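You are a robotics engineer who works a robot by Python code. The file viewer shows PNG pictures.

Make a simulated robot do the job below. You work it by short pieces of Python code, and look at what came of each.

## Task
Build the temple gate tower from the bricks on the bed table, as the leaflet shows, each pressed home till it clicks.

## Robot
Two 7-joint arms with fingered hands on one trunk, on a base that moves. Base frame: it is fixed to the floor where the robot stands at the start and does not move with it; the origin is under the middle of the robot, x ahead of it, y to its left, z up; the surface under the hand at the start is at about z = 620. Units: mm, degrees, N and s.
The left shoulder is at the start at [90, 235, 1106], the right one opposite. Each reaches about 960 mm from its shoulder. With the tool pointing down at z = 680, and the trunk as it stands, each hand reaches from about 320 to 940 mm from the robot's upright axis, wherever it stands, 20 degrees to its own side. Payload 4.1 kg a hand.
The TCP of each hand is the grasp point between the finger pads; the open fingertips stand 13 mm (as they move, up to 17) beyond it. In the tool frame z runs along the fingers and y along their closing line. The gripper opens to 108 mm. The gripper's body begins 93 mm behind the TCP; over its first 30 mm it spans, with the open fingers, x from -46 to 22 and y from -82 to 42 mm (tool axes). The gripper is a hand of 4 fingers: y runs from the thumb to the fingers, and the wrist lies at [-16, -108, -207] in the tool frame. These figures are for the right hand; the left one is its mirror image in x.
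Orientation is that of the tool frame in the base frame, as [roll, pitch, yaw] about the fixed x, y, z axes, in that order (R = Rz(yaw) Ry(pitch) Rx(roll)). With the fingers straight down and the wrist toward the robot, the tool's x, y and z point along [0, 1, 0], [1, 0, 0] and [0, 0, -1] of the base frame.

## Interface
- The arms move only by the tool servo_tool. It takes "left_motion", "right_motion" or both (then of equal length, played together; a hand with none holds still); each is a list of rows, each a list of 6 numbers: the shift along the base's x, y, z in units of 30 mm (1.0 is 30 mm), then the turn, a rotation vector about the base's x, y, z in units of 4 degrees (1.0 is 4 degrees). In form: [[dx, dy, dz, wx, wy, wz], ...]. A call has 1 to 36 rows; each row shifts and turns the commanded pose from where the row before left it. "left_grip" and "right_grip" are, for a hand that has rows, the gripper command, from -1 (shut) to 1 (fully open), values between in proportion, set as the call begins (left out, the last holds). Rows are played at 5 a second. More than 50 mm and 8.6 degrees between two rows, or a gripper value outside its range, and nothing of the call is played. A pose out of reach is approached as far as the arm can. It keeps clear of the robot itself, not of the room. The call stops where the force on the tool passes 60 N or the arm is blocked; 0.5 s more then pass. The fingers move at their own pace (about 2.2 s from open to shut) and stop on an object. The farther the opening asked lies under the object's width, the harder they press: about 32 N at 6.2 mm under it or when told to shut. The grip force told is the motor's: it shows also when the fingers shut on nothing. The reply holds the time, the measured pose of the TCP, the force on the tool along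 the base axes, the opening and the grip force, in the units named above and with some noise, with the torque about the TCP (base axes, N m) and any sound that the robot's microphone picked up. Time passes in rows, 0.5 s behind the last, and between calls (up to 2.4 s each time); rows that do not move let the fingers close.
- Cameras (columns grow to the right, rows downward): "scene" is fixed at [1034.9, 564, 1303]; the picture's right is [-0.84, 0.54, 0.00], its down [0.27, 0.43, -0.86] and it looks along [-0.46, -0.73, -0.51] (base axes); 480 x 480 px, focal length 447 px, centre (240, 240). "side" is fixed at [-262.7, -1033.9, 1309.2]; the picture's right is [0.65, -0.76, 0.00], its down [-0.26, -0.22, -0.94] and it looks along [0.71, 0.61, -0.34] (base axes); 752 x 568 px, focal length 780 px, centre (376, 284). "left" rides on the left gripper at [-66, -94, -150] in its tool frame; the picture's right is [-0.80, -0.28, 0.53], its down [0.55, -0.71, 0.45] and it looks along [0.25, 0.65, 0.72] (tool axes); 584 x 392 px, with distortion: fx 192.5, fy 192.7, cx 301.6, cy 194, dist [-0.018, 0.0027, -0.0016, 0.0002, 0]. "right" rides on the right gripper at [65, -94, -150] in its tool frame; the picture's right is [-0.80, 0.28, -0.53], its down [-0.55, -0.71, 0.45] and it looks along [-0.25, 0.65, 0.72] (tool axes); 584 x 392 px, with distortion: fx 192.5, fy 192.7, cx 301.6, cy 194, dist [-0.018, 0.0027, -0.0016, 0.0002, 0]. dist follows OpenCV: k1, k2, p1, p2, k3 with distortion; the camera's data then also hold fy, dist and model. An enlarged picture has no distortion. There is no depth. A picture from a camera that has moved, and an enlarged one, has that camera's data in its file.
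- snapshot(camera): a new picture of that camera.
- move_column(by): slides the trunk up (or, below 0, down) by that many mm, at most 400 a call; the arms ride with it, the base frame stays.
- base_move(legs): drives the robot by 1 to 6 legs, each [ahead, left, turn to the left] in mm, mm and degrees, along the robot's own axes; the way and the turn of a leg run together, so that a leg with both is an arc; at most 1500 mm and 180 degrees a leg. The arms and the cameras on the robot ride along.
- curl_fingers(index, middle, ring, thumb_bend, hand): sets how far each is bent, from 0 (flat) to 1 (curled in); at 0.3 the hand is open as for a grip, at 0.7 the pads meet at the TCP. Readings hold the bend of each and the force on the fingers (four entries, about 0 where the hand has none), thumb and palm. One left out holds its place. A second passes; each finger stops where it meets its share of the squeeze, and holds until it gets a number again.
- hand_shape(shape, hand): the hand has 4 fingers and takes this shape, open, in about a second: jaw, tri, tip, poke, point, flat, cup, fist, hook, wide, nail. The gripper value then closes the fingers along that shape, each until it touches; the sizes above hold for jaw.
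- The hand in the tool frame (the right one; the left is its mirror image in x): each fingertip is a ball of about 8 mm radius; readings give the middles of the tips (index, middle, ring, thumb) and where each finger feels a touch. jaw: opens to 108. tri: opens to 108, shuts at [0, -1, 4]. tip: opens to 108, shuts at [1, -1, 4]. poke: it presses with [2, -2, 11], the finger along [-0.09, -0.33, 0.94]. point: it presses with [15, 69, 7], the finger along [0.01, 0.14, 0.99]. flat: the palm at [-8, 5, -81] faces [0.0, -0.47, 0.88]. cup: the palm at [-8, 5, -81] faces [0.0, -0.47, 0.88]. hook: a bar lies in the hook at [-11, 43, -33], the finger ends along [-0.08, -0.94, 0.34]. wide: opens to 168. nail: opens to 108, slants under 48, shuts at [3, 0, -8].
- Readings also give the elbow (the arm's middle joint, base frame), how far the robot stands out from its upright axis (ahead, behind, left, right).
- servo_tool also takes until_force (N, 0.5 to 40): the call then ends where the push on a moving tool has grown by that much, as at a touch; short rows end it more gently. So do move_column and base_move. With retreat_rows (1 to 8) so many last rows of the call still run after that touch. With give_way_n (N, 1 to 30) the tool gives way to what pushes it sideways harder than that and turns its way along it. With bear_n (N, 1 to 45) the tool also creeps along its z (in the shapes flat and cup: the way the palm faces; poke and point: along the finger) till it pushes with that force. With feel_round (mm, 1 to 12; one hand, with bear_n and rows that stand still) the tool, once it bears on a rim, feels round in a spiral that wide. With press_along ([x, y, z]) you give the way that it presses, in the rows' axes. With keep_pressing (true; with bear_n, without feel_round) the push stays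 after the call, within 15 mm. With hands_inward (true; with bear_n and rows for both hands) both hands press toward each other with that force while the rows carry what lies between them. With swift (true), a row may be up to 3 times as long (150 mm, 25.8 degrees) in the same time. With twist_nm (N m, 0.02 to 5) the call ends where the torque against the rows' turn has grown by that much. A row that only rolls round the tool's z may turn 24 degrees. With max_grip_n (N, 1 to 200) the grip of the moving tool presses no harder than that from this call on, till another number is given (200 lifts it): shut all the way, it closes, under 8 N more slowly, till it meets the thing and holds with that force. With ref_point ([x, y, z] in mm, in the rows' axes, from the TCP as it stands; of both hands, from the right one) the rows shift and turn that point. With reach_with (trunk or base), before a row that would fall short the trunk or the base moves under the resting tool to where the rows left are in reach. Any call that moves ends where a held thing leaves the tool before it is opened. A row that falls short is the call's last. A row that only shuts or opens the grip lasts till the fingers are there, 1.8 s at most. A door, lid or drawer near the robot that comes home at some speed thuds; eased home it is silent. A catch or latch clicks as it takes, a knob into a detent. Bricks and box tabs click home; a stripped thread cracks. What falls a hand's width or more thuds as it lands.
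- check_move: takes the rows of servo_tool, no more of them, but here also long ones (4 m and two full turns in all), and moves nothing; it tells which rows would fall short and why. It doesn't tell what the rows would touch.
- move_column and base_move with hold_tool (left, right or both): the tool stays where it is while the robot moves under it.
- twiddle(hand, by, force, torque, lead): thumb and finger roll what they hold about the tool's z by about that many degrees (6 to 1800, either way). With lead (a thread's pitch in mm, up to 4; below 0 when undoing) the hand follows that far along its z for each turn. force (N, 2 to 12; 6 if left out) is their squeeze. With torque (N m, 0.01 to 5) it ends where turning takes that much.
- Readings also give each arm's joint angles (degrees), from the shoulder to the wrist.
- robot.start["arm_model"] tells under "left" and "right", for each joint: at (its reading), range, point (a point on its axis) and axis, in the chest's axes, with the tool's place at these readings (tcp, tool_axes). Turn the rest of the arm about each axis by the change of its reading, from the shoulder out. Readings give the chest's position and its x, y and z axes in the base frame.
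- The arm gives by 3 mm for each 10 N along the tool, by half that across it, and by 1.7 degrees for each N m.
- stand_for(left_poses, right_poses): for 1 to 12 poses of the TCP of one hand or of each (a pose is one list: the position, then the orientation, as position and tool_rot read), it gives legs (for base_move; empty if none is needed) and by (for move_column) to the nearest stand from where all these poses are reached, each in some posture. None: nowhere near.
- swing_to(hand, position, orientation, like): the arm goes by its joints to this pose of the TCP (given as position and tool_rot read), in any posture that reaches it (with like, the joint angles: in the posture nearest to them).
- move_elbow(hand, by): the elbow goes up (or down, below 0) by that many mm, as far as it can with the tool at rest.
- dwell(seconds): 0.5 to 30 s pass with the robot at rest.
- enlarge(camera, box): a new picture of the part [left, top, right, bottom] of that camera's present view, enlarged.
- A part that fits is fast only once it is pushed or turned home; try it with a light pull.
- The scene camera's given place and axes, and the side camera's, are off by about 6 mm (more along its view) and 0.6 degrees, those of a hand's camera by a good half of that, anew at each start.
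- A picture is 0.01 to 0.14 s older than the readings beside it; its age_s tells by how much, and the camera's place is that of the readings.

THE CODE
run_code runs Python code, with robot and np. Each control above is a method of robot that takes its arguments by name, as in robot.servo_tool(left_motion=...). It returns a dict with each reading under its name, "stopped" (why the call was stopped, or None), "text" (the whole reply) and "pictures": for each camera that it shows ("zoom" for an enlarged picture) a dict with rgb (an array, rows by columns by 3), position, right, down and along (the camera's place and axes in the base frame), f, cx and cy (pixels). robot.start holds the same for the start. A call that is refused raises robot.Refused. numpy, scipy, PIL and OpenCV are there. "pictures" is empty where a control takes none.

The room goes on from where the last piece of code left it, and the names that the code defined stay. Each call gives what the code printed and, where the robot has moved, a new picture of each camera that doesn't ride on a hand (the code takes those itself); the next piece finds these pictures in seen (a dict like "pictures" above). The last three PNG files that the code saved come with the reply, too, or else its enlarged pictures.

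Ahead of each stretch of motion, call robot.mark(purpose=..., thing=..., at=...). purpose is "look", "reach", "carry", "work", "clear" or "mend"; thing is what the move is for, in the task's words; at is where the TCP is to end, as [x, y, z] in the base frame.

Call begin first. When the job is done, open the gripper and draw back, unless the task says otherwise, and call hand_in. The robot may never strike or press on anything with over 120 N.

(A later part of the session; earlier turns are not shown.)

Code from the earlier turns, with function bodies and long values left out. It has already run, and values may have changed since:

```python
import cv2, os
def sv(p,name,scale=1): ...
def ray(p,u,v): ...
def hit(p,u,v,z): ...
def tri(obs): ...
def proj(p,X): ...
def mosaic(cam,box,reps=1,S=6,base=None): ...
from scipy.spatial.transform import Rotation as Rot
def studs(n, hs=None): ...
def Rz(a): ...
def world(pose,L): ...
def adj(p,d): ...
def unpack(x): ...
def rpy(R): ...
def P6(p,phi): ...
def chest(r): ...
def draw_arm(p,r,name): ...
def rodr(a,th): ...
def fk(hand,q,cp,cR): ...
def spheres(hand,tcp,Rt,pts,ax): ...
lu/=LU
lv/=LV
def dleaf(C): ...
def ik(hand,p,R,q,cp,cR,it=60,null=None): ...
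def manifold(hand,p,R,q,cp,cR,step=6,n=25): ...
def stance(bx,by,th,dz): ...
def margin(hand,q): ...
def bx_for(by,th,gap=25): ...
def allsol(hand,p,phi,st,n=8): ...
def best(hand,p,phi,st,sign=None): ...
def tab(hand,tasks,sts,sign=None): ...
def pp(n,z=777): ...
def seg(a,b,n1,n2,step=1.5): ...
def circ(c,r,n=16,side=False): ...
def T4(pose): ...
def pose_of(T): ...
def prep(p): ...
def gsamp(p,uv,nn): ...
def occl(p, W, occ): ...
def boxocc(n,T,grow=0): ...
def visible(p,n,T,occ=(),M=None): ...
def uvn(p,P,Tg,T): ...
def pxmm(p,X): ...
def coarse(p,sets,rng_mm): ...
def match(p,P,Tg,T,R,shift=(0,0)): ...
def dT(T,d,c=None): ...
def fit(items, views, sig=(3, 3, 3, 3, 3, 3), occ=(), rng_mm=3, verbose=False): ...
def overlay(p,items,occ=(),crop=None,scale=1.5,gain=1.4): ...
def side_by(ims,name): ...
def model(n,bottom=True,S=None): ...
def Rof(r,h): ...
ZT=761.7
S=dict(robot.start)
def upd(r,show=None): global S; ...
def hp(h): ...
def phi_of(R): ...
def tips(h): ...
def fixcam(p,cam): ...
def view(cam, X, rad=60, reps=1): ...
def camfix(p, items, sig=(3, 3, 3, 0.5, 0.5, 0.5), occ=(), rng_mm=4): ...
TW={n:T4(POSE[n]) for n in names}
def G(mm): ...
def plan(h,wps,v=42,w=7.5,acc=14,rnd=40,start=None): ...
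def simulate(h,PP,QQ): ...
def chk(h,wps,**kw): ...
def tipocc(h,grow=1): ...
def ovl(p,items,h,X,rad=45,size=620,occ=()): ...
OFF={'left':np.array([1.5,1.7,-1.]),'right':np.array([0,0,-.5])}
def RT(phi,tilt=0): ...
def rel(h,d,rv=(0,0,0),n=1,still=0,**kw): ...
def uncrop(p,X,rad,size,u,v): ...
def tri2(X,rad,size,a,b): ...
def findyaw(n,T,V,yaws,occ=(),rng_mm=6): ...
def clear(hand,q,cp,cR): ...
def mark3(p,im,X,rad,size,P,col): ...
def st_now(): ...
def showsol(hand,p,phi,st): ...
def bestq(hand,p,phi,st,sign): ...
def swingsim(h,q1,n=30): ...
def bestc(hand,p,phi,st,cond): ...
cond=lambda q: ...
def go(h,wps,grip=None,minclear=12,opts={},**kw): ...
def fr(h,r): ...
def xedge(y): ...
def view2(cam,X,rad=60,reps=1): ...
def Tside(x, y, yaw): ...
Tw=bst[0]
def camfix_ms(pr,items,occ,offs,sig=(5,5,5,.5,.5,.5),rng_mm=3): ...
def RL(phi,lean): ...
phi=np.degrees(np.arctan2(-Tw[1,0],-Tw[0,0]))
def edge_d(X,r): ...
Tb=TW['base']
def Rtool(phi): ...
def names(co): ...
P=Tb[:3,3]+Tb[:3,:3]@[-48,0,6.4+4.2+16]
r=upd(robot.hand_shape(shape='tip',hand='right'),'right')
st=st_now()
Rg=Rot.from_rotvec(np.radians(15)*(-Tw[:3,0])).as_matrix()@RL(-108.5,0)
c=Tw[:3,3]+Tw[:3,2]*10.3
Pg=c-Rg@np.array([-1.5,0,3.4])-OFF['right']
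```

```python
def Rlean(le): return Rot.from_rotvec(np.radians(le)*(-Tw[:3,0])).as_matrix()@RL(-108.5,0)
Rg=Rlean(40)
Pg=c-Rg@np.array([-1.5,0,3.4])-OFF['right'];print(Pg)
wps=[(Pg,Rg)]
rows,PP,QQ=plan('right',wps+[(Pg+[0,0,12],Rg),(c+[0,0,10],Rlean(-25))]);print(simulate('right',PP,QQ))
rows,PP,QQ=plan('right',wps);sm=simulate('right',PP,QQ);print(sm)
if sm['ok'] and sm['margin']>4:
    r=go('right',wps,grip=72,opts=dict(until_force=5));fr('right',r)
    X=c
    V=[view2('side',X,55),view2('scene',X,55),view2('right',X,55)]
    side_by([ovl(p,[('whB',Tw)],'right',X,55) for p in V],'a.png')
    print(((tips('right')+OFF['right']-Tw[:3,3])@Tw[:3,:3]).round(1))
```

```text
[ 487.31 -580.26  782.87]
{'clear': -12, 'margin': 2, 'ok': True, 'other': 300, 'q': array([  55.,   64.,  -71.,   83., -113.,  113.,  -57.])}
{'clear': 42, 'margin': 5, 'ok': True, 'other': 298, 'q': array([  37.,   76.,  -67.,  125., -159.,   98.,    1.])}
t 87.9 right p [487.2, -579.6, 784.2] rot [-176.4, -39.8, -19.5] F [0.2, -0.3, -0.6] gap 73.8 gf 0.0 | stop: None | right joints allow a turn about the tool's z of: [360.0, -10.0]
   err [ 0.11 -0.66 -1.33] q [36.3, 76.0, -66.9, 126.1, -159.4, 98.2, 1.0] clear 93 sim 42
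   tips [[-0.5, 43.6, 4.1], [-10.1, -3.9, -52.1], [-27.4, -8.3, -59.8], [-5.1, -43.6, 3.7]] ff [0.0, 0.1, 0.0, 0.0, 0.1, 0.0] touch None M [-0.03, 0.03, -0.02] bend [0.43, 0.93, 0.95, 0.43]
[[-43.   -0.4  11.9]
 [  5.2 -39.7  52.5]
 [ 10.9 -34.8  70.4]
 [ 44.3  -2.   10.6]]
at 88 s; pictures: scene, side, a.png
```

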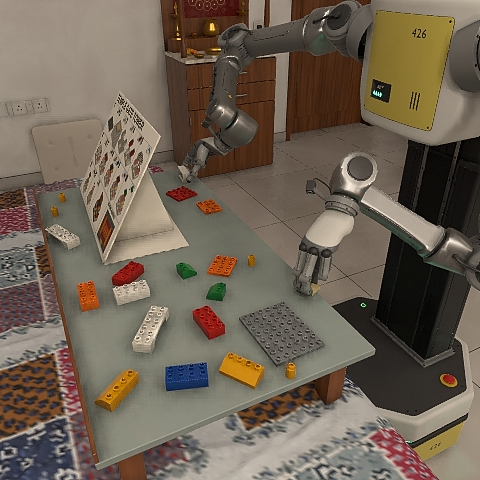

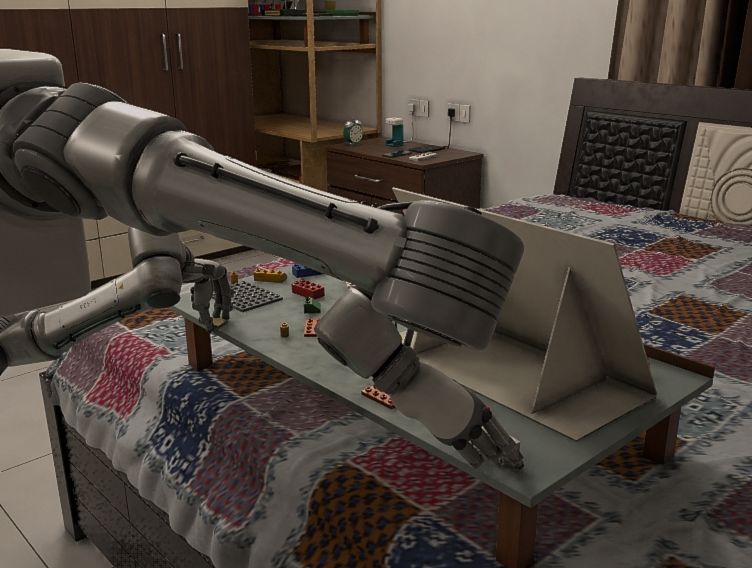

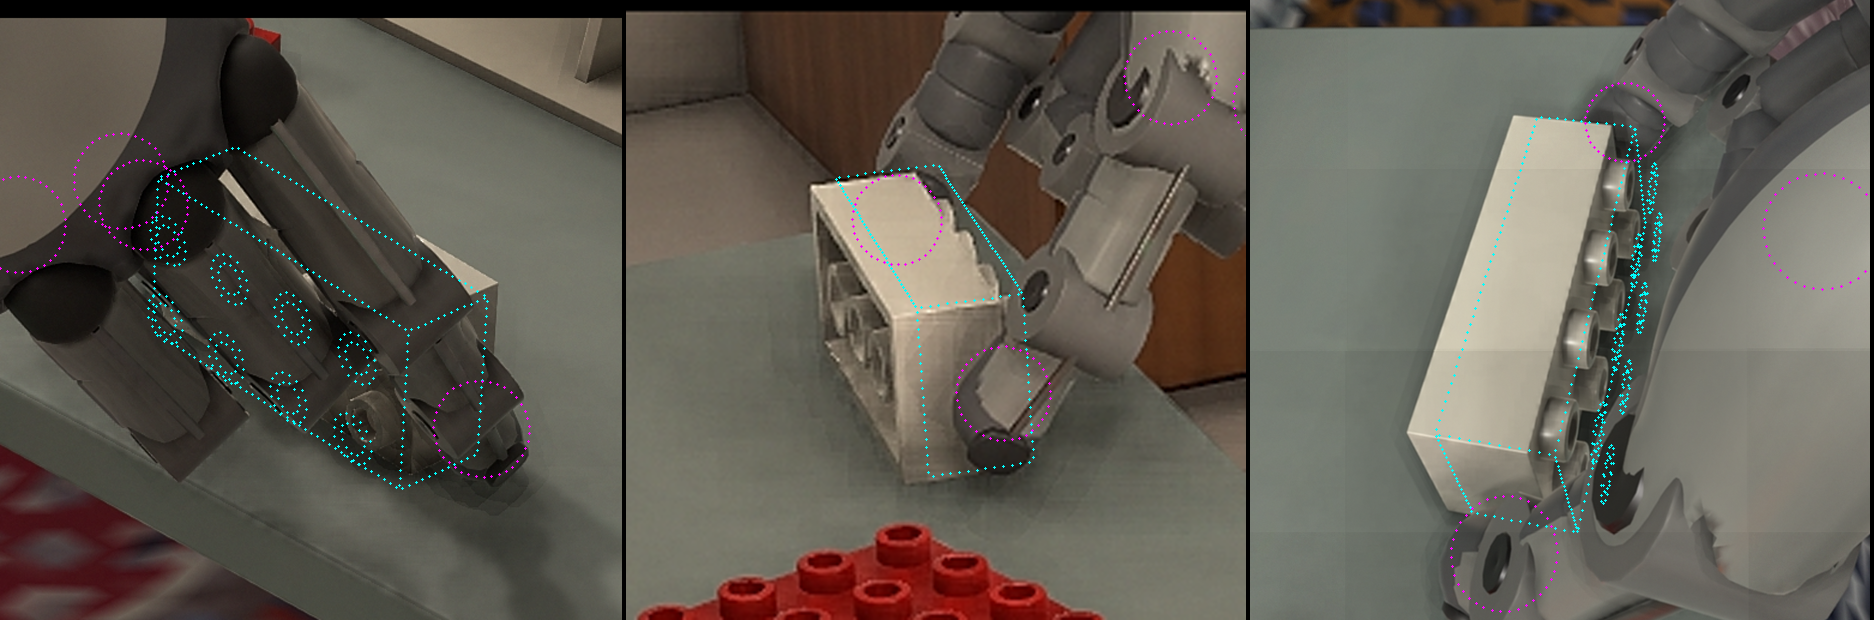

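```python
T0=Tw.copy();T0[:3,3]-=Tw[:3,2]*4.4
Ts,d,info=fit([('whB',T0)],[V[1],V[0]],sig=(3,3,.3,.2,.2,4),occ=tipocc('right'),rng_mm=2);print(d.round(2),info)
Tw2=Ts[0]
pr=dict(V[2]);pr['position']=pr['position']+OFF['right']
Ts,d,info=fit([('whB',T0)],[V[1],pr],sig=(3,3,.3,.2,.2,4),occ=tipocc('right'),rng_mm=2);print(d.round(2),info)
Tw2=Ts[0];print(Tw2.round(2))
print(((tips('right')+OFF['right']-Tw2[:3,3])@Tw2[:3,:3]).round(1))
side_by([ovl(p,[('whB',Tw2)],'right',X,55) for p in (V[0],V[1],pr)],'a.png')
```

```text
[ 1.15  2.05 -0.12 -0.05  0.08 -0.22] {'n': 301, 'med': 0.12529304906847233, 'inl': 0.4117647058823529}
[ 1.45  2.22  0.12 -0.06  0.08  0.11] {'n': 500, 'med': 0.10797484173843624, 'inl': 0.6321626617375231}
[[   0.24    0.     -0.97  505.68]
 [   0.97   -0.      0.24 -580.38]
 [  -0.     -1.     -0.    777.78]
 [   0.      0.      0.      1.  ]]
[[-45.4  -0.2  17.3]
 [  2.7 -39.5  57.8]
 [  8.5 -34.6  75.7]
 [ 41.9  -1.9  15.8]]
at 88 s; pictures: a.png
```

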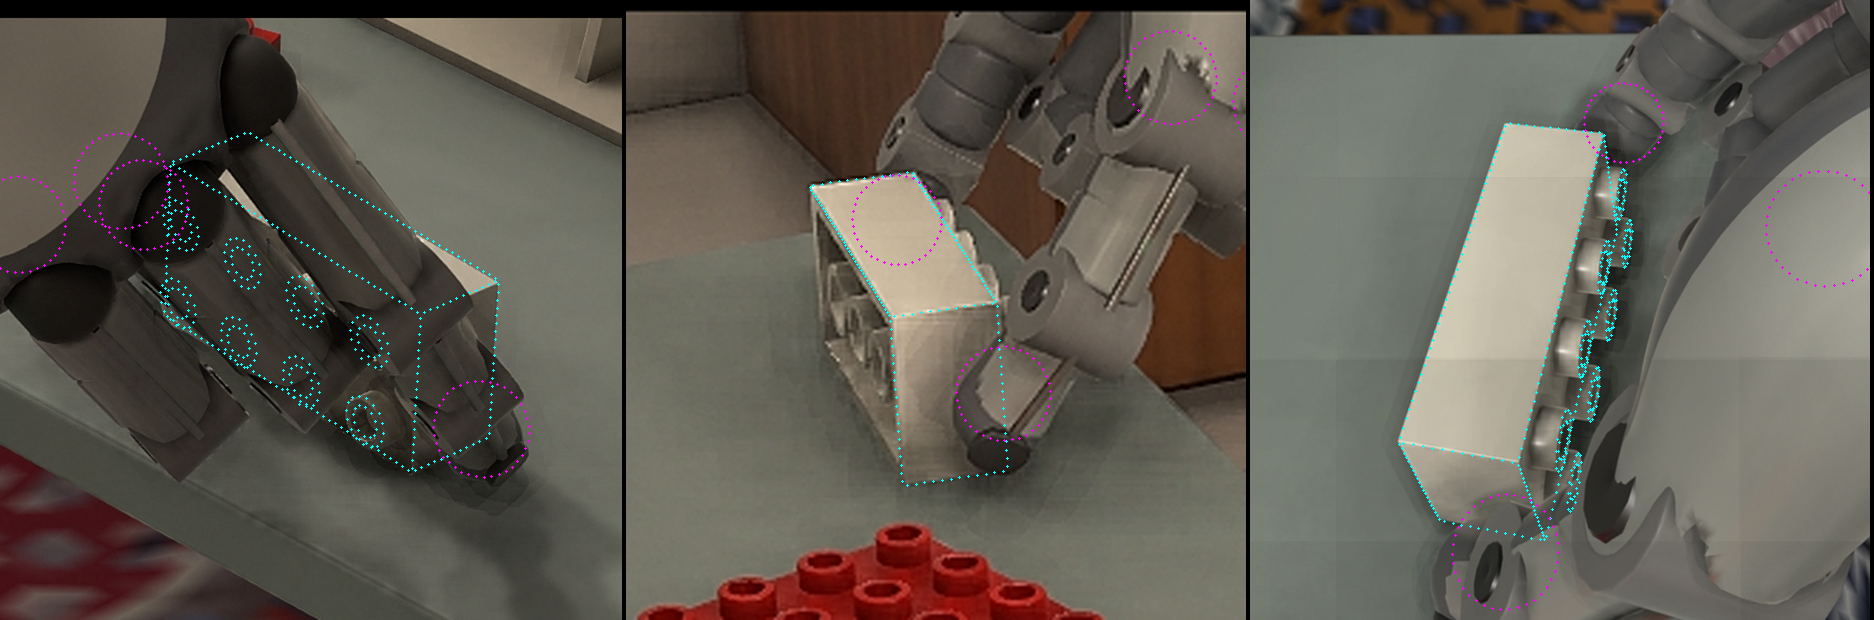

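```python
Tw=Tw2;TW['whB']=Tw
d_=-6.3*Tw[:3,2]+1.8*Tw[:3,0]+[0,0,-.5]
r=rel('right',d_,n=1)
r=rel('right',(0,0,0),n=1,right_grip=-1,max_grip_n=8);fr('right',r)
print(((tips('right')+OFF['right']-Tw[:3,3])@Tw[:3,:3]).round(1))
def hview(h,X,rad):
    p=view2(h,X,rad);p['position']=p['position']+OFF[h];return p
def ovo(p,items,h,X,rad=45,size=620):
    # overlay with the tips at map place
    global S
    S0=S;S={**S,h+'_position':list(np.array(S[h+'_position'])+OFF[h])}
    try: return ovl(p,items,h,X,rad,size)
    finally: S=S0
X=Tw[:3,3]+Tw[:3,2]*10
V=[view2('side',X,55),view2('scene',X,55),hview('right',X,55)]
side_by([ovo(p,[('whB',Tw)],'right',X,55) for p in V],'a.png')
```

```text
t 88.5 right p [493.3, -579.2, 783.0] rot [-176.4, -39.8, -19.6] F [-0.7, -0.6, -0.6] gap 73.8 gf 0.1 | stop: None | right joints allow a turn about the tool's z of: [360.0, -10.0]
t 89.8 right p [493.8, -579.0, 784.4] rot [-176.4, -39.9, -19.5] F [-1.9, -0.3, 5.7] gap 58.7 gf 0.0 | stop: None | right joints allow a turn about the tool's z of: [360.0, -10.0]
   tips [[0.1, 35.3, 4.5], [-10.1, -3.9, -52.1], [-27.4, -8.3, -59.8], [-4.0, -38.8, 3.1]] ff [0.0, 0.0, 0.0, 0.1, 0.0, 0.0] touch None M [-0.06, 0.0, -0.08] bend [0.49, 0.93, 0.95, 0.46]
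[[-35.1  -0.9   9.8]
 [  4.9 -39.7  51.6]
 [ 10.6 -34.7  69.5]
 [ 39.1  -3.    9.3]]
at 90 s; pictures: scene, side, a.png
```

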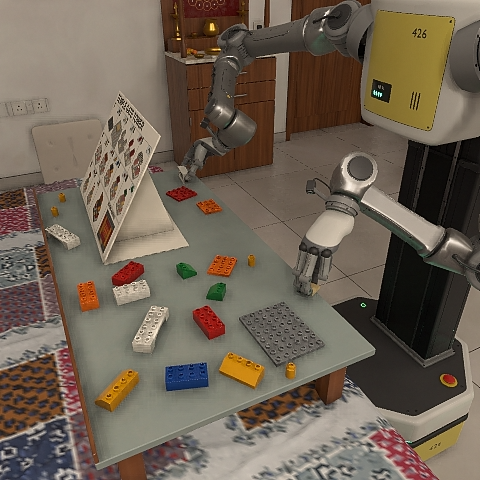

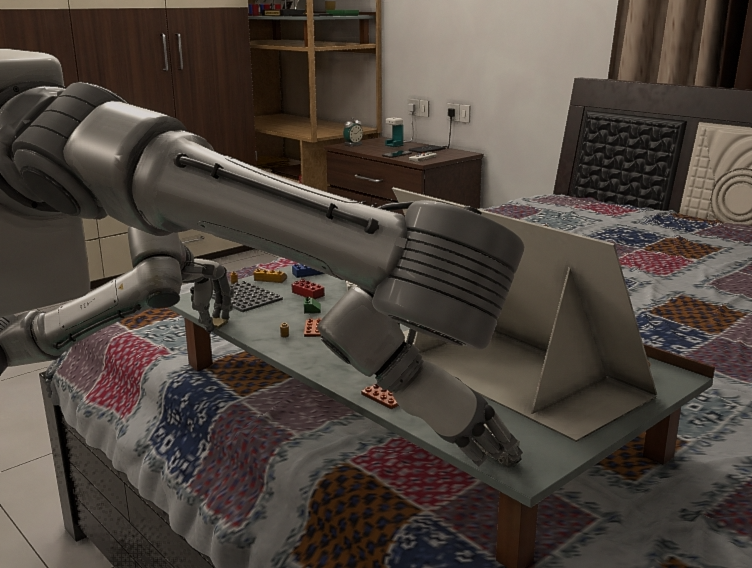

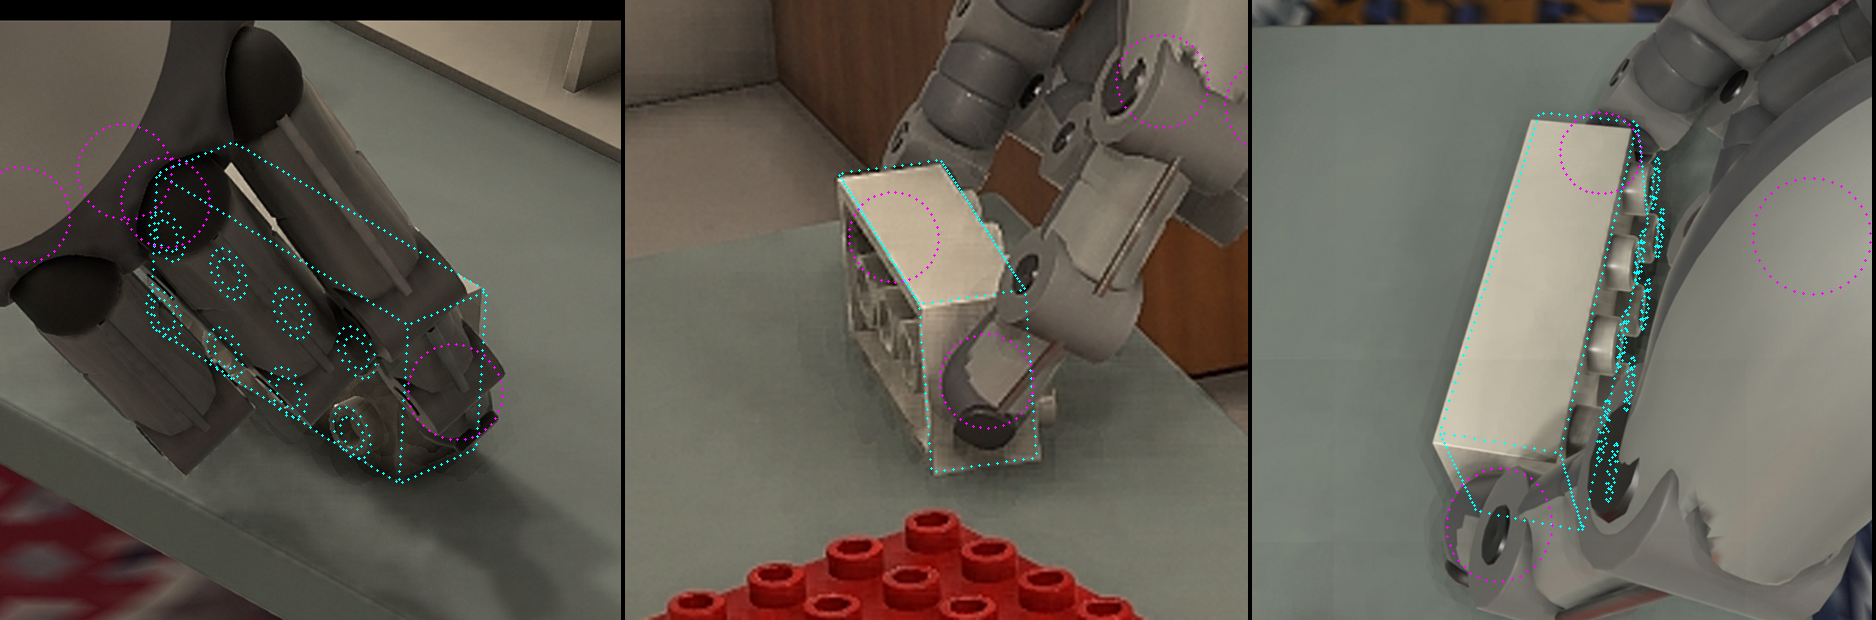

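```python
r=upd(robot.dwell(seconds=0.5),'right');fr('right',r);print(r.get('right_mean force'))
print(((tips('right')+OFF['right']-Tw[:3,3])@Tw[:3,:3]).round(1))
V=[view2('scene',X,45),hview('right',X,45)]
Ts,d,info=fit([('whB',Tw)],V,sig=(3,3,2,4,4,4),occ=tipocc('right'),rng_mm=2);print(d.round(2),info);Tw3=Ts[0]
print(((tips('right')+OFF['right']-Tw3[:3,3])@Tw3[:3,:3]).round(1))
side_by([ovo(p,[('whB',Tw3)],'right',X,50,800) for p in V],'a.png')
```

```text
t 90.3 right p [494.0, -578.7, 784.3] rot [-176.3, -39.9, -19.6] F [0.1, 0.7, 2.7] gap 58.2 gf 4.8 | stop: None | 
   tips [[0.1, 33.1, 3.8], [-10.1, -3.9, -52.1], [-27.4, -8.3, -59.8], [-4.0, -38.8, 3.1]] ff [0.3, 0.0, 0.0, 0.0, 0.3, 0.0] touch [[0.3, 29.0, 4.0], None, None, [-4.0, -33.9, 3.1]] M [0.02, 0.04, 0.02] bend [0.51, 0.93, 0.95, 0.47]
[-1.59, -0.06, 4.7]
[[-32.5  -1.4  10. ]
 [  5.2 -39.6  51.5]
 [ 11.  -34.6  69.3]
 [ 39.5  -3.    9.2]]
[ 1.89 -0.32  0.54  0.36  1.21  0.99] {'n': 327, 'med': 0.17161491560111744, 'inl': 0.3946784922394678}
[[-32.4  -0.6  12.5]
 [  6.  -37.8  54.1]
 [ 12.1 -32.5  71.8]
 [ 39.5  -2.2  10.5]]
at 90 s; pictures: scene, side, a.png
```

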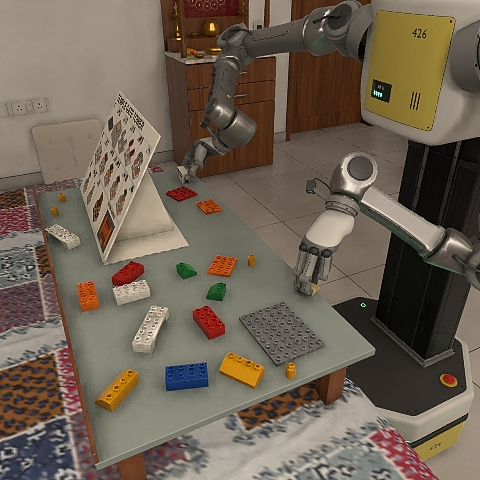

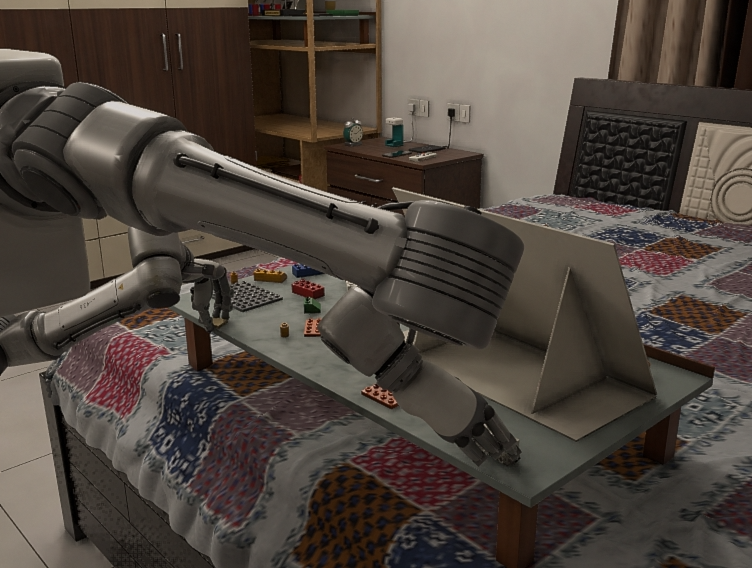

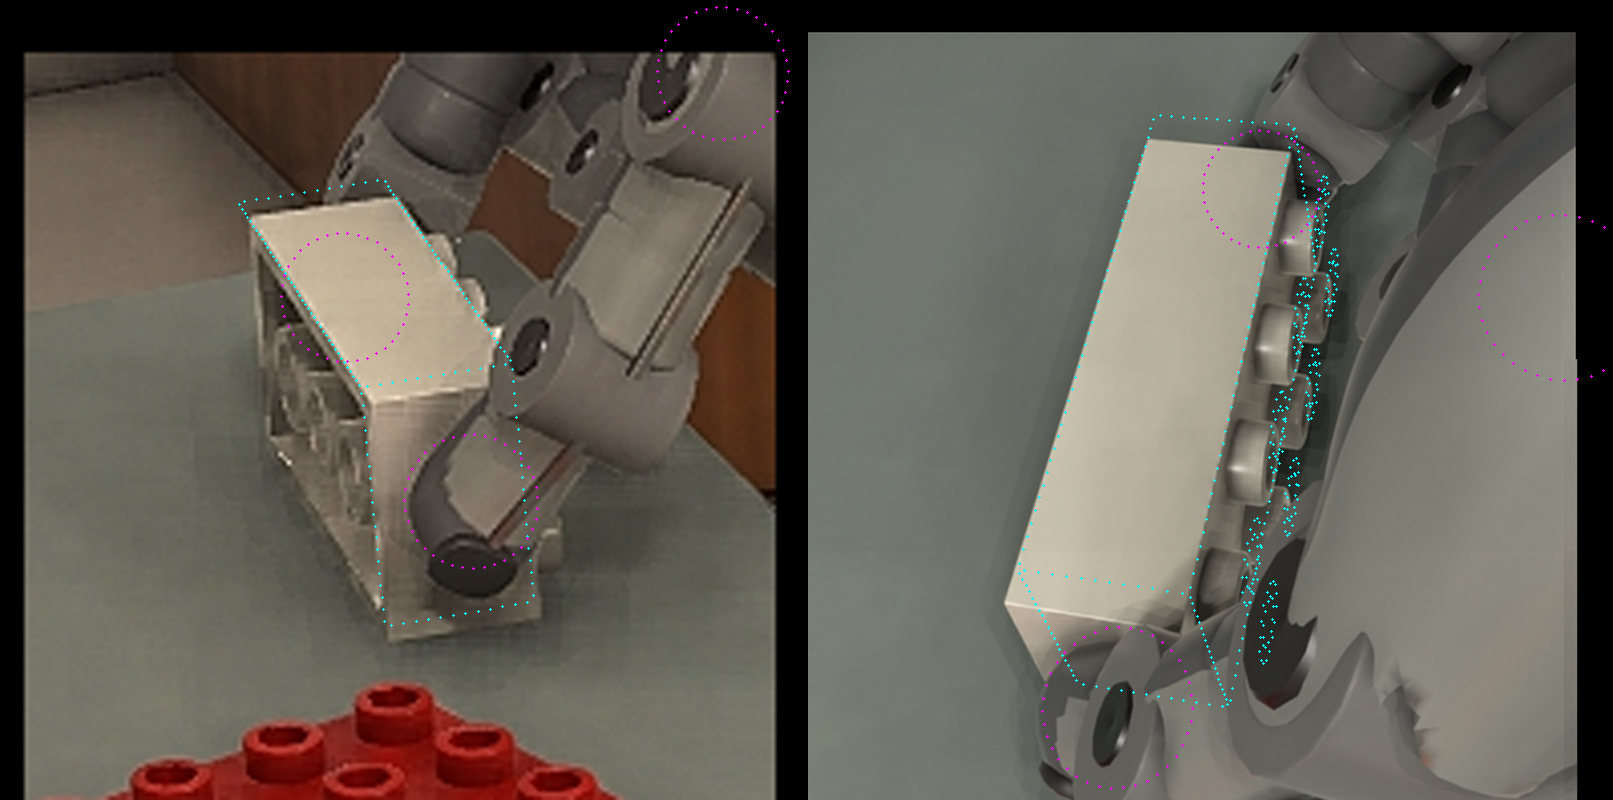

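```python
p0,R0=hp('right')
robot.mark(purpose='mend',thing='white 2x4 brick',at=[520,-440,840])
r=rel('right',(0,0,16),n=2);fr('right',r)
X=Tw[:3,3]+Tw[:3,2]*10+[0,0,15]
V=[view2('scene',X,45),hview('right',X,45)]
T0=Tw.copy();T0[:3,3]+=Tw[:3,0]*3.5+[0,0,15]
Ts,d,info=fit([('whB',T0)],V,sig=(3,3,2,4,4,4),occ=tipocc('right'),rng_mm=3);print(d.round(2),info);Tw3=Ts[0]
print(((tips('right')+OFF['right']-Tw3[:3,3])@Tw3[:3,:3]).round(1))
side_by([ovo(p,[('whB',Tw3)],'right',X,50,800) for p in V],'a.png')
```

```text
t 91.2 right p [494.1, -579.4, 799.6] rot [-176.4, -40.0, -19.6] F [0.3, 0.0, -1.2] gap 53.0 gf 7.9 | stop: None | right joints allow a turn about the tool's z of: [360.0, -10.0]
   tips [[-0.3, 31.0, 3.9], [-9.8, -4.3, -59.5], [-27.3, -6.7, -67.4], [-4.0, -38.1, 3.2]] ff [5.2, 0.1, 0.1, 0.0, 5.2, 0.0] touch [[-0.1, 27.2, 4.0], None, None, [-4.5, -34.7, 3.3]] M [-0.01, -0.01, 0.02] bend [0.52, 0.98, 1.0, 0.48]
[ 3.6   1.2  -2.51  0.2  -2.31 -0.42] {'n': 242, 'med': 0.1834618575946706, 'inl': 0.30424528301886794}
[[-36.6  -5.   12.7]
 [ -0.3 -50.4  57.1]
 [  3.3 -46.   75.6]
 [ 32.6  -5.7  12.1]]
at 91 s; pictures: scene, side, a.png
```

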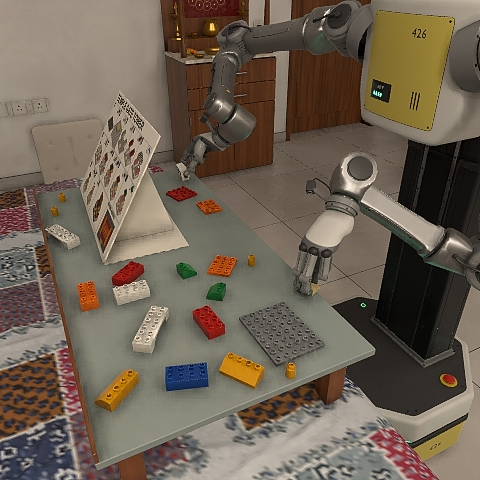

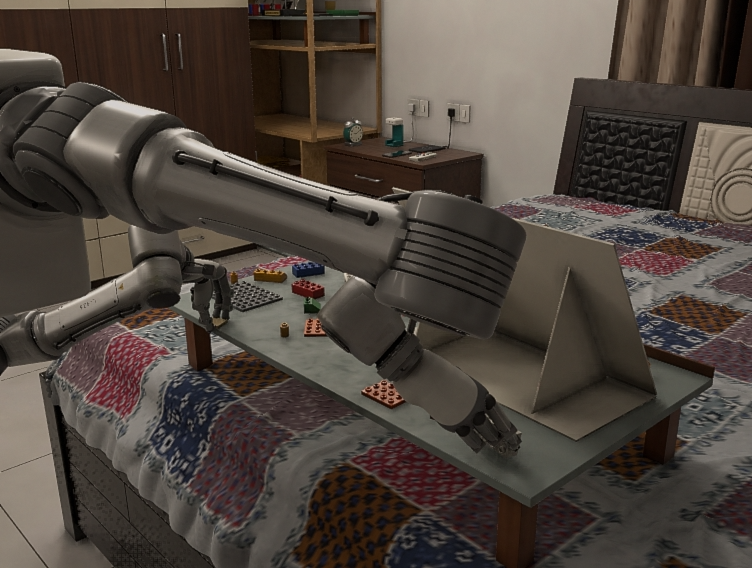

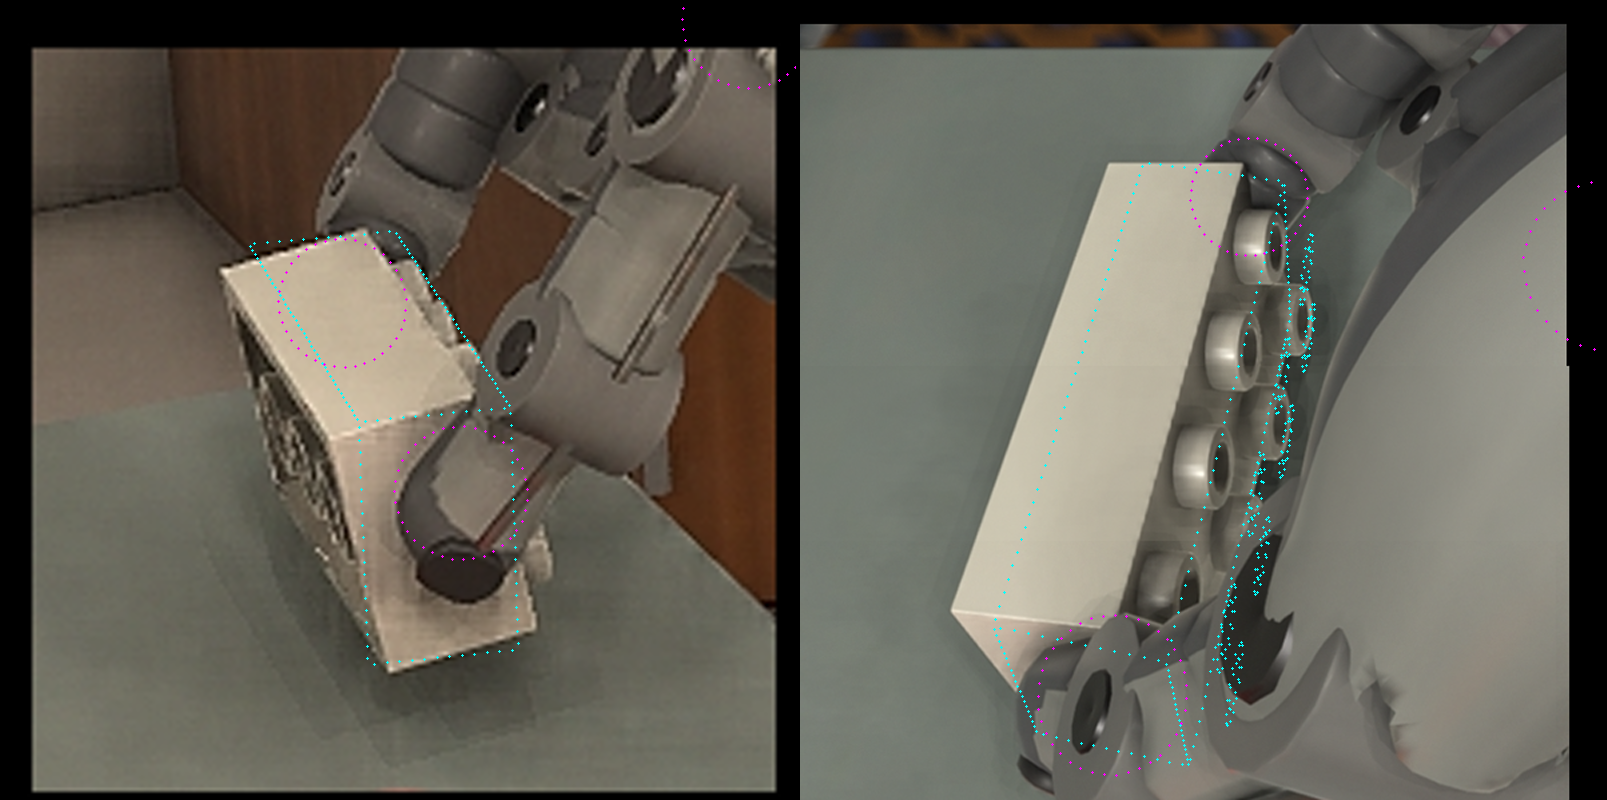

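```python
def fit_ms(n,T0s,V,sig,occ=(),rng_mm=3):
    b=None
    for T0 in T0s:
        try: Ts,d,info=fit([(n,T0)],V,sig=sig,occ=occ,rng_mm=rng_mm)
        except Exception as e: continue
        if b is None or info['inl']>b[1]['inl']: b=(Ts[0],info)
    return b
def rot_about(T,axis,deg,c):
    R_=Rot.from_rotvec(np.radians(deg)*np.array(axis)/np.linalg.norm(axis)).as_matrix();U=T.copy();U[:3,:3]=R_@T[:3,:3];U[:3,3]=R_@(T[:3,3]-c)+c;return U
tp=tips('right')+OFF['right'];mid=(tp[0]+tp[3])/2
T0=Tw.copy();T0[:3,3]=mid-Tw[:3,:3]@[0,-1.5,11]
Tw3,info=fit_ms('whB',[rot_about(T0,Tw[:3,0],a_,mid) for a_ in(8,12,16,20)],V,(3,3,3,5,5,5),tipocc('right'));print(info);print(Tw3.round(2))
print(((tips('right')+OFF['right']-Tw3[:3,3])@Tw3[:3,:3]).round(1))
V.append(view2('side',X,45))
side_by([ovo(p,[('whB',Tw3)],'right',X,50,620) for p in V],'a.png')
```

```text
{'n': 334, 'med': 0.13336553396207843, 'inl': 0.4577777777777778}
[[   0.23   -0.19   -0.95  511.32]
 [   0.97    0.03    0.23 -575.76]
 [  -0.02   -0.98    0.19  789.35]
 [   0.      0.      0.      1.  ]]
[[-36.9  -1.6  15. ]
 [ -1.3 -36.9  68.3]
 [  2.7 -28.5  85.3]
 [ 32.3  -4.4  14.2]]
at 91 s; pictures: a.png
```

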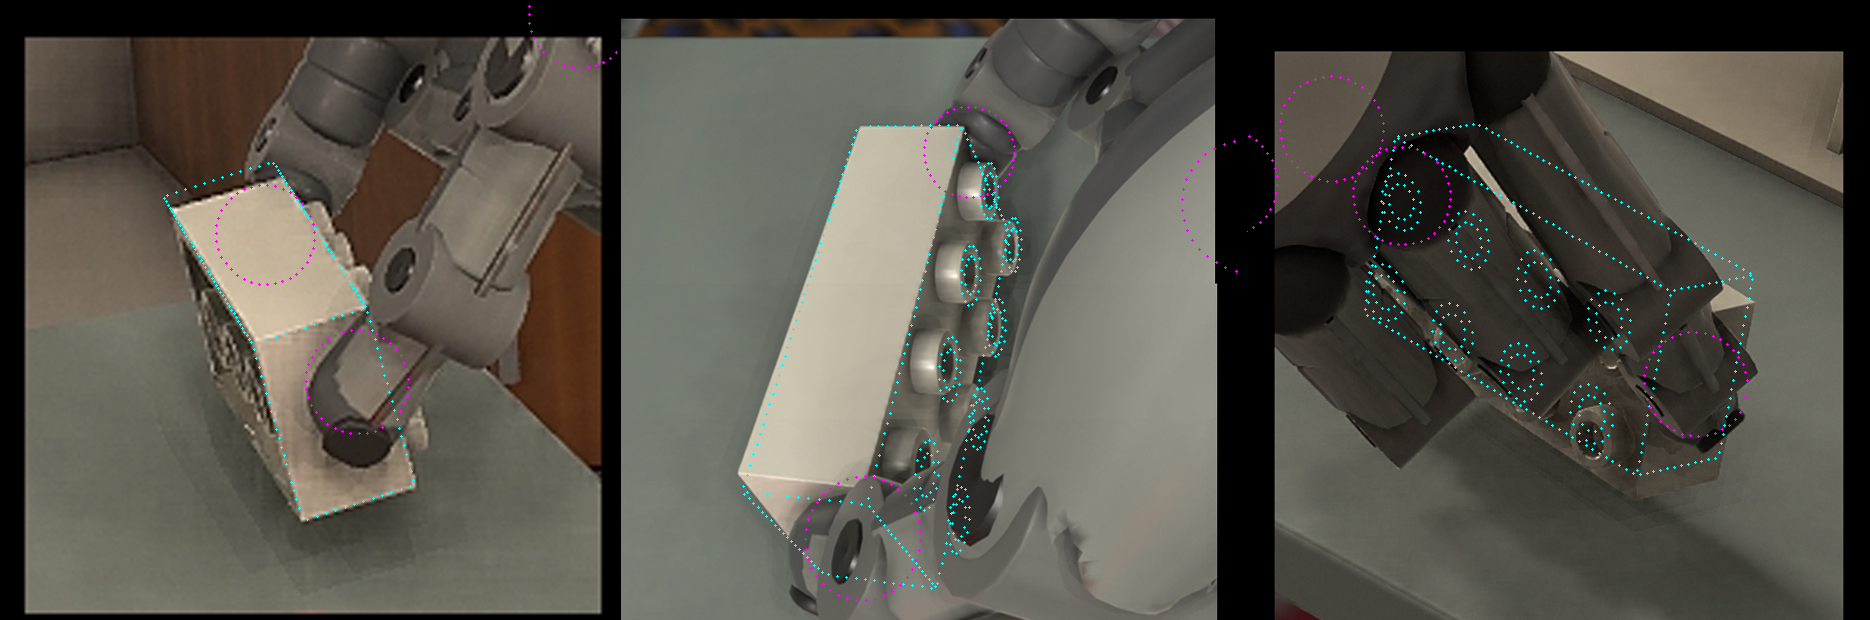

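```python
Tt=TW['tile'];X=Tt[:3,3]+[0,0,5]
V=[view2('side',X,45),view2('scene',X,45),hview('left',X,45)]
Ts,d,info=fit([('tile',Tt)],V,sig=(2,2,.3,.3,.3,3),occ=tipocc('left'),rng_mm=2);print(d.round(2),info,pose_of(Ts[0]))
print(((tips('left')+OFF['left']-Tt[:3,3])@Tt[:3,:3]).round(1))
side_by([ovo(p,[('tile',Tt)],'left',X,45,620) for p in V],'a.png')
st=st_now()
showsol('left',(520,44,771),-97,st)
print('place');showsol('left',Tb[:3,3]+Tb[:3,:3]@[0,44,20],-95,st)
```

```text
[ 1.95  2.77  0.01 -0.16  0.01 -3.34] {'n': 156, 'med': 0.08082115711514028, 'inl': 0.6236559139784946} [538.75  46.94 762.08 108.83]
[[ -7.3 -20.   10.7]
 [ 10.1 -19.3  11.5]
 [ 26.9  21.4  72.9]
 [  1.2  22.    4.1]]
 branch 39
    [   7.   18.   -9.  129.   60. -108.  -46.] elbow [266. 254. 814.] clear 102
    [ 16.  48. -32. 130.  72. -76. -33.] elbow [324. 404. 924.] clear 102
    [ 38.  66. -65. 131.  75. -46. -25.] elbow [ 398.  447. 1061.] clear 102
    [  67.   70. -103.  131.   71.  -24.  -15.] elbow [ 457.  422. 1167.] clear 102
    [  84.   65. -129.  128.   46.   -6.   10.] elbow [ 493.  380. 1224.] clear 102
    [  85.   64. -135.  122.    9.    2.   47.] elbow [ 498.  373. 1227.] clear 102
    [  81.   65. -128.  115.  -29.    9.   83.] elbow [ 491.  384. 1210.] clear 102
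 branch 42
    [  80.   67. -122.  130.   60.  -12.   -3.] elbow [ 484.  393. 1211.] clear 102
    [  86.   64. -135.  124.   18.    0.   38.] elbow [ 498.  373. 1229.] clear 102
    [  82.   65. -129.  115.  -26.    9.   81.] elbow [ 492.  382. 1212.] clear 102
    [  66.   68. -103.  110.  -64.   24.  115.] elbow [ 462.  416. 1157.] clear 102
    [ 36.  64. -60. 108. -85.  49. 126.] elbow [ 400.  438. 1045.] clear 102
    [  15.   42.  -21.  107. -104.   82.  123.] elbow [321. 377. 898.] clear 101
 branch 5
    [ 102.   47. -142.  111. -137.  -14. -147.] elbow [ 545.  255. 1295.] clear 102
    [ 101.   48. -140.  112. -143.  -12. -142.] elbow [ 543.  263. 1292.] clear 102
    [ 101.   49. -138.  113. -150.  -10. -136.] elbow [ 541.  269. 1290.] clear 102
    [ 100.   50. -137.  115. -156.   -8. -130.] elbow [ 540.  275. 1289.] clear 102
    [ 100.   51. -136.  116. -162.   -7. -124.] elbow [ 538.  279. 1288.] clear 102
place
 branch 28
    [  95.   62. -128.  106.  161.  -22.  -93.] elbow [ 506.  349. 1274.] clear 113
    [  86.   68. -116.  111.  136.  -23.  -72.] elbow [ 484.  387. 1245.] clear 113
    [ 72.  72. -98. 113. 116. -31. -57.] elbow [ 456.  424. 1197.] clear 113
    [ 53.  72. -74. 114. 104. -42. -50.] elbow [ 424.  447. 1134.] clear 113
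    [ 35.  66. -49. 114.  95. -57. -47.] elbow [ 391.  450. 1057.] clear 113
    [ 22.  53. -26. 113.  85. -76. -47.] elbow [359. 418. 964.] clear 113
    [ 17.  34.  -8. 113.  74. -98. -50.] elbow [337. 339. 879.] clear 113
 branch 31
    [  91.   64. -142.  105.   12.   22.   46.] elbow [ 494.  371. 1257.] clear 113
    [  80.   69. -125.   99.  -18.   27.   71.] elbow [ 473.  405. 1216.] clear 113
    [ 64.  71. -99.  95. -43.  36.  91.] elbow [ 447.  431. 1163.] clear 113
    [ 45.  69. -69.  92. -63.  49. 103.] elbow [ 416.  444. 1094.] clear 113
    [ 29.  58. -39.  90. -81.  67. 110.] elbow [ 383.  430. 1006.] clear 113
    [  20.   41.  -11.   90. -101.   89.  109.] elbow [354. 369. 911.] clear 113
    [  19.   21.   12.   91. -122.  111.  101.] elbow [344. 266. 847.] clear 70
at 91 s; pictures: a.png
```

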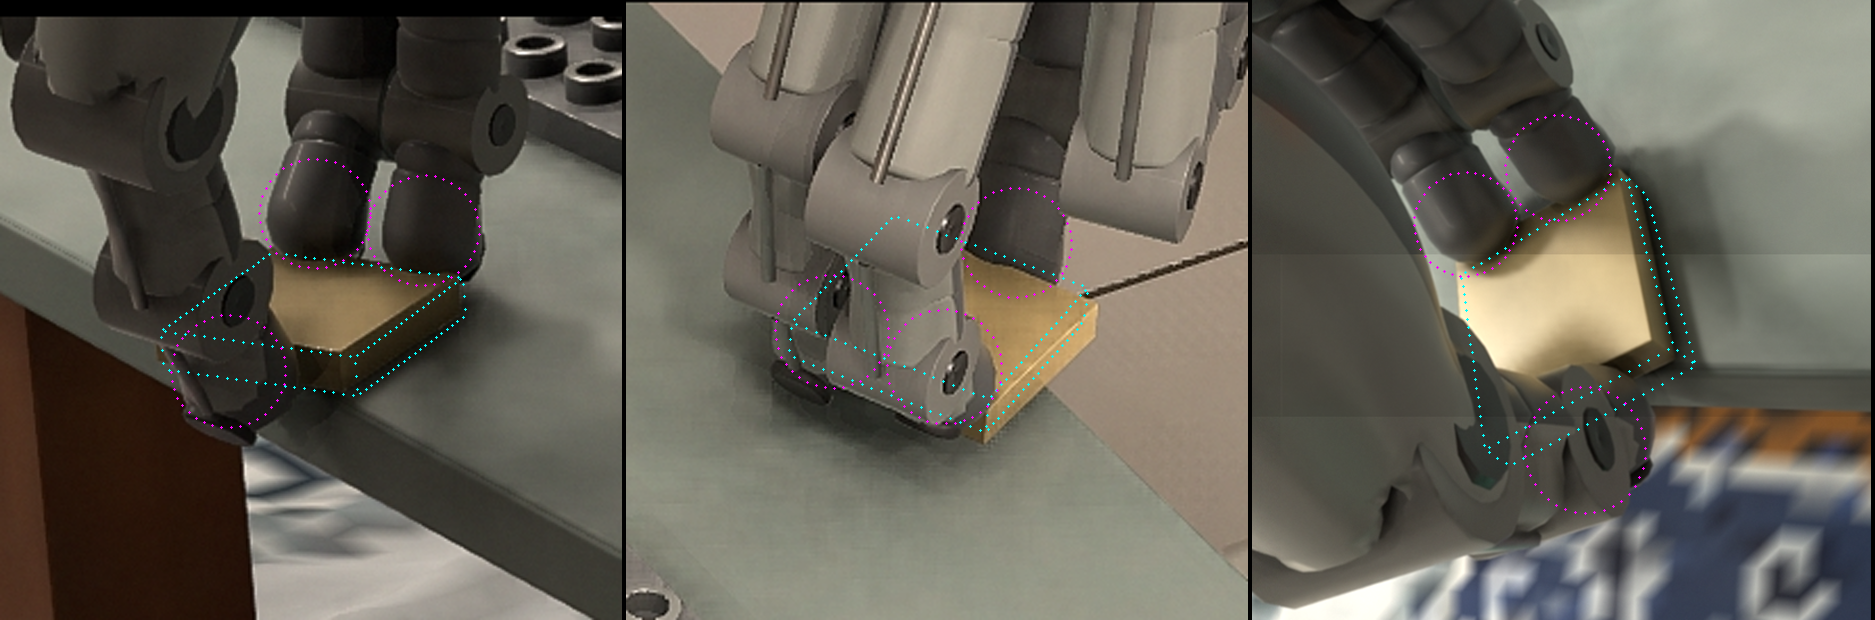

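```python
Tt=Ts[0];TW['tile']=Tt
nin=np.array([np.cos(np.radians(-7)),np.sin(np.radians(-7)),0]);ed=np.array([np.cos(np.radians(83)),np.sin(np.radians(83)),0])
def inside(P): return (P[0]-xedge(P[1]))*nin[0]
print(inside(Tt[:3,3]))
p0,R0=hp('left');cen=Tt[:3,3]-OFF['left'];cen[2]=p0[2]
da=83-pose_of(Tt)[3];sh=-nin*(inside(Tt[:3,3])-6.5)
wps=[(cen+sh*f+Rz(da*f)@(p0-cen),Rz(da*f)@R0) for f in(.5,1)]
robot.mark(purpose='work',thing='tile',at=[float(a) for a in wps[-1][0]])
r=go('left',wps,v=20,w=5,acc=8);fr('left',r)
T0=T4([*(Tt[:3,3]+sh),83]);X=T0[:3,3]+[0,0,5]
V=[view2('side',X,45),view2('scene',X,45),hview('left',X,45)]
Tn,info=fit_ms('tile',[T4([*(Tt[:3,3]+sh+o),83+a_]) for a_ in(0,8) for o in ([0,0,0],[2,0,0],[0,2,0],[0,-2,0])],V,(3,3,.3,.3,.3,5),tipocc('left'));print(info,pose_of(Tn),inside(Tn[:3,3]))
print(((tips('left')+OFF['left']-Tn[:3,3])@Tn[:3,:3]).round(1))
def ovo2(p,items,h,X,rad=45,size=620,pts=()):
    im=ovo(p,items,h,X,rad,size)
    u,v=proj(p,X)[0];s=rad*pxmm(p,X);x0,y0=int(u-s),int(v-s);sc=size/(int(v+s)-y0)
    if len(pts):
        for u,v in (proj(p,np.array(pts))-[x0,y0]+.5)*sc-.5: cv2.circle(im,(int(round(u)),int(round(v))),1,(255,255,0),-1)
    return im
EP=[[xedge(y_),y_,ZT] for y_ in np.arange(-20,110,2.)]
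side_by([ovo2(p,[('tile',Tn)],'left',X,45,620,EP) for p in V],'a.png')
```

```text
11.150458917997234
t 93.3 left p [528.0, 45.6, 774.7] rot [169.8, -0.4, 88.9] F [0.6, 0.5, 1.2] gap 28.3 gf 1.0 | stop: None | left joints allow a turn about the tool's z of: [330.0, -70.0]
   err [-0.31 -0.1  -1.4 ] q [-2.9, 25.8, -44.9, 134.9, -22.6, -86.3, 53.1] clear 129 sim 117
   tips [[-8.5, 21.6, 3.5], [9.0, 21.7, 3.9], [26.8, -6.9, -64.5], [1.2, -20.9, 2.8]] ff [1.1, 1.0, 0.0, 0.0, 1.1, 0.0] touch [[-9.3, 16.3, 7.3], [9.7, 16.8, 6.7], None, [1.0, -14.3, 4.1]] M [0.0, -0.04, -0.01] bend [0.59, 0.6, 0.97, 0.6]
{'n': 182, 'med': 0.15528431307818052, 'inl': 0.5321100917431193} [532.9   47.62 762.23  86.76] 5.265583940391454
[[ -8.6 -18.9  12.2]
 [  8.9 -18.4  12. ]
 [ 24.6  22.4  74.4]
 [ -0.4  23.4   5.4]]
at 93 s; pictures: scene, side, a.png
```

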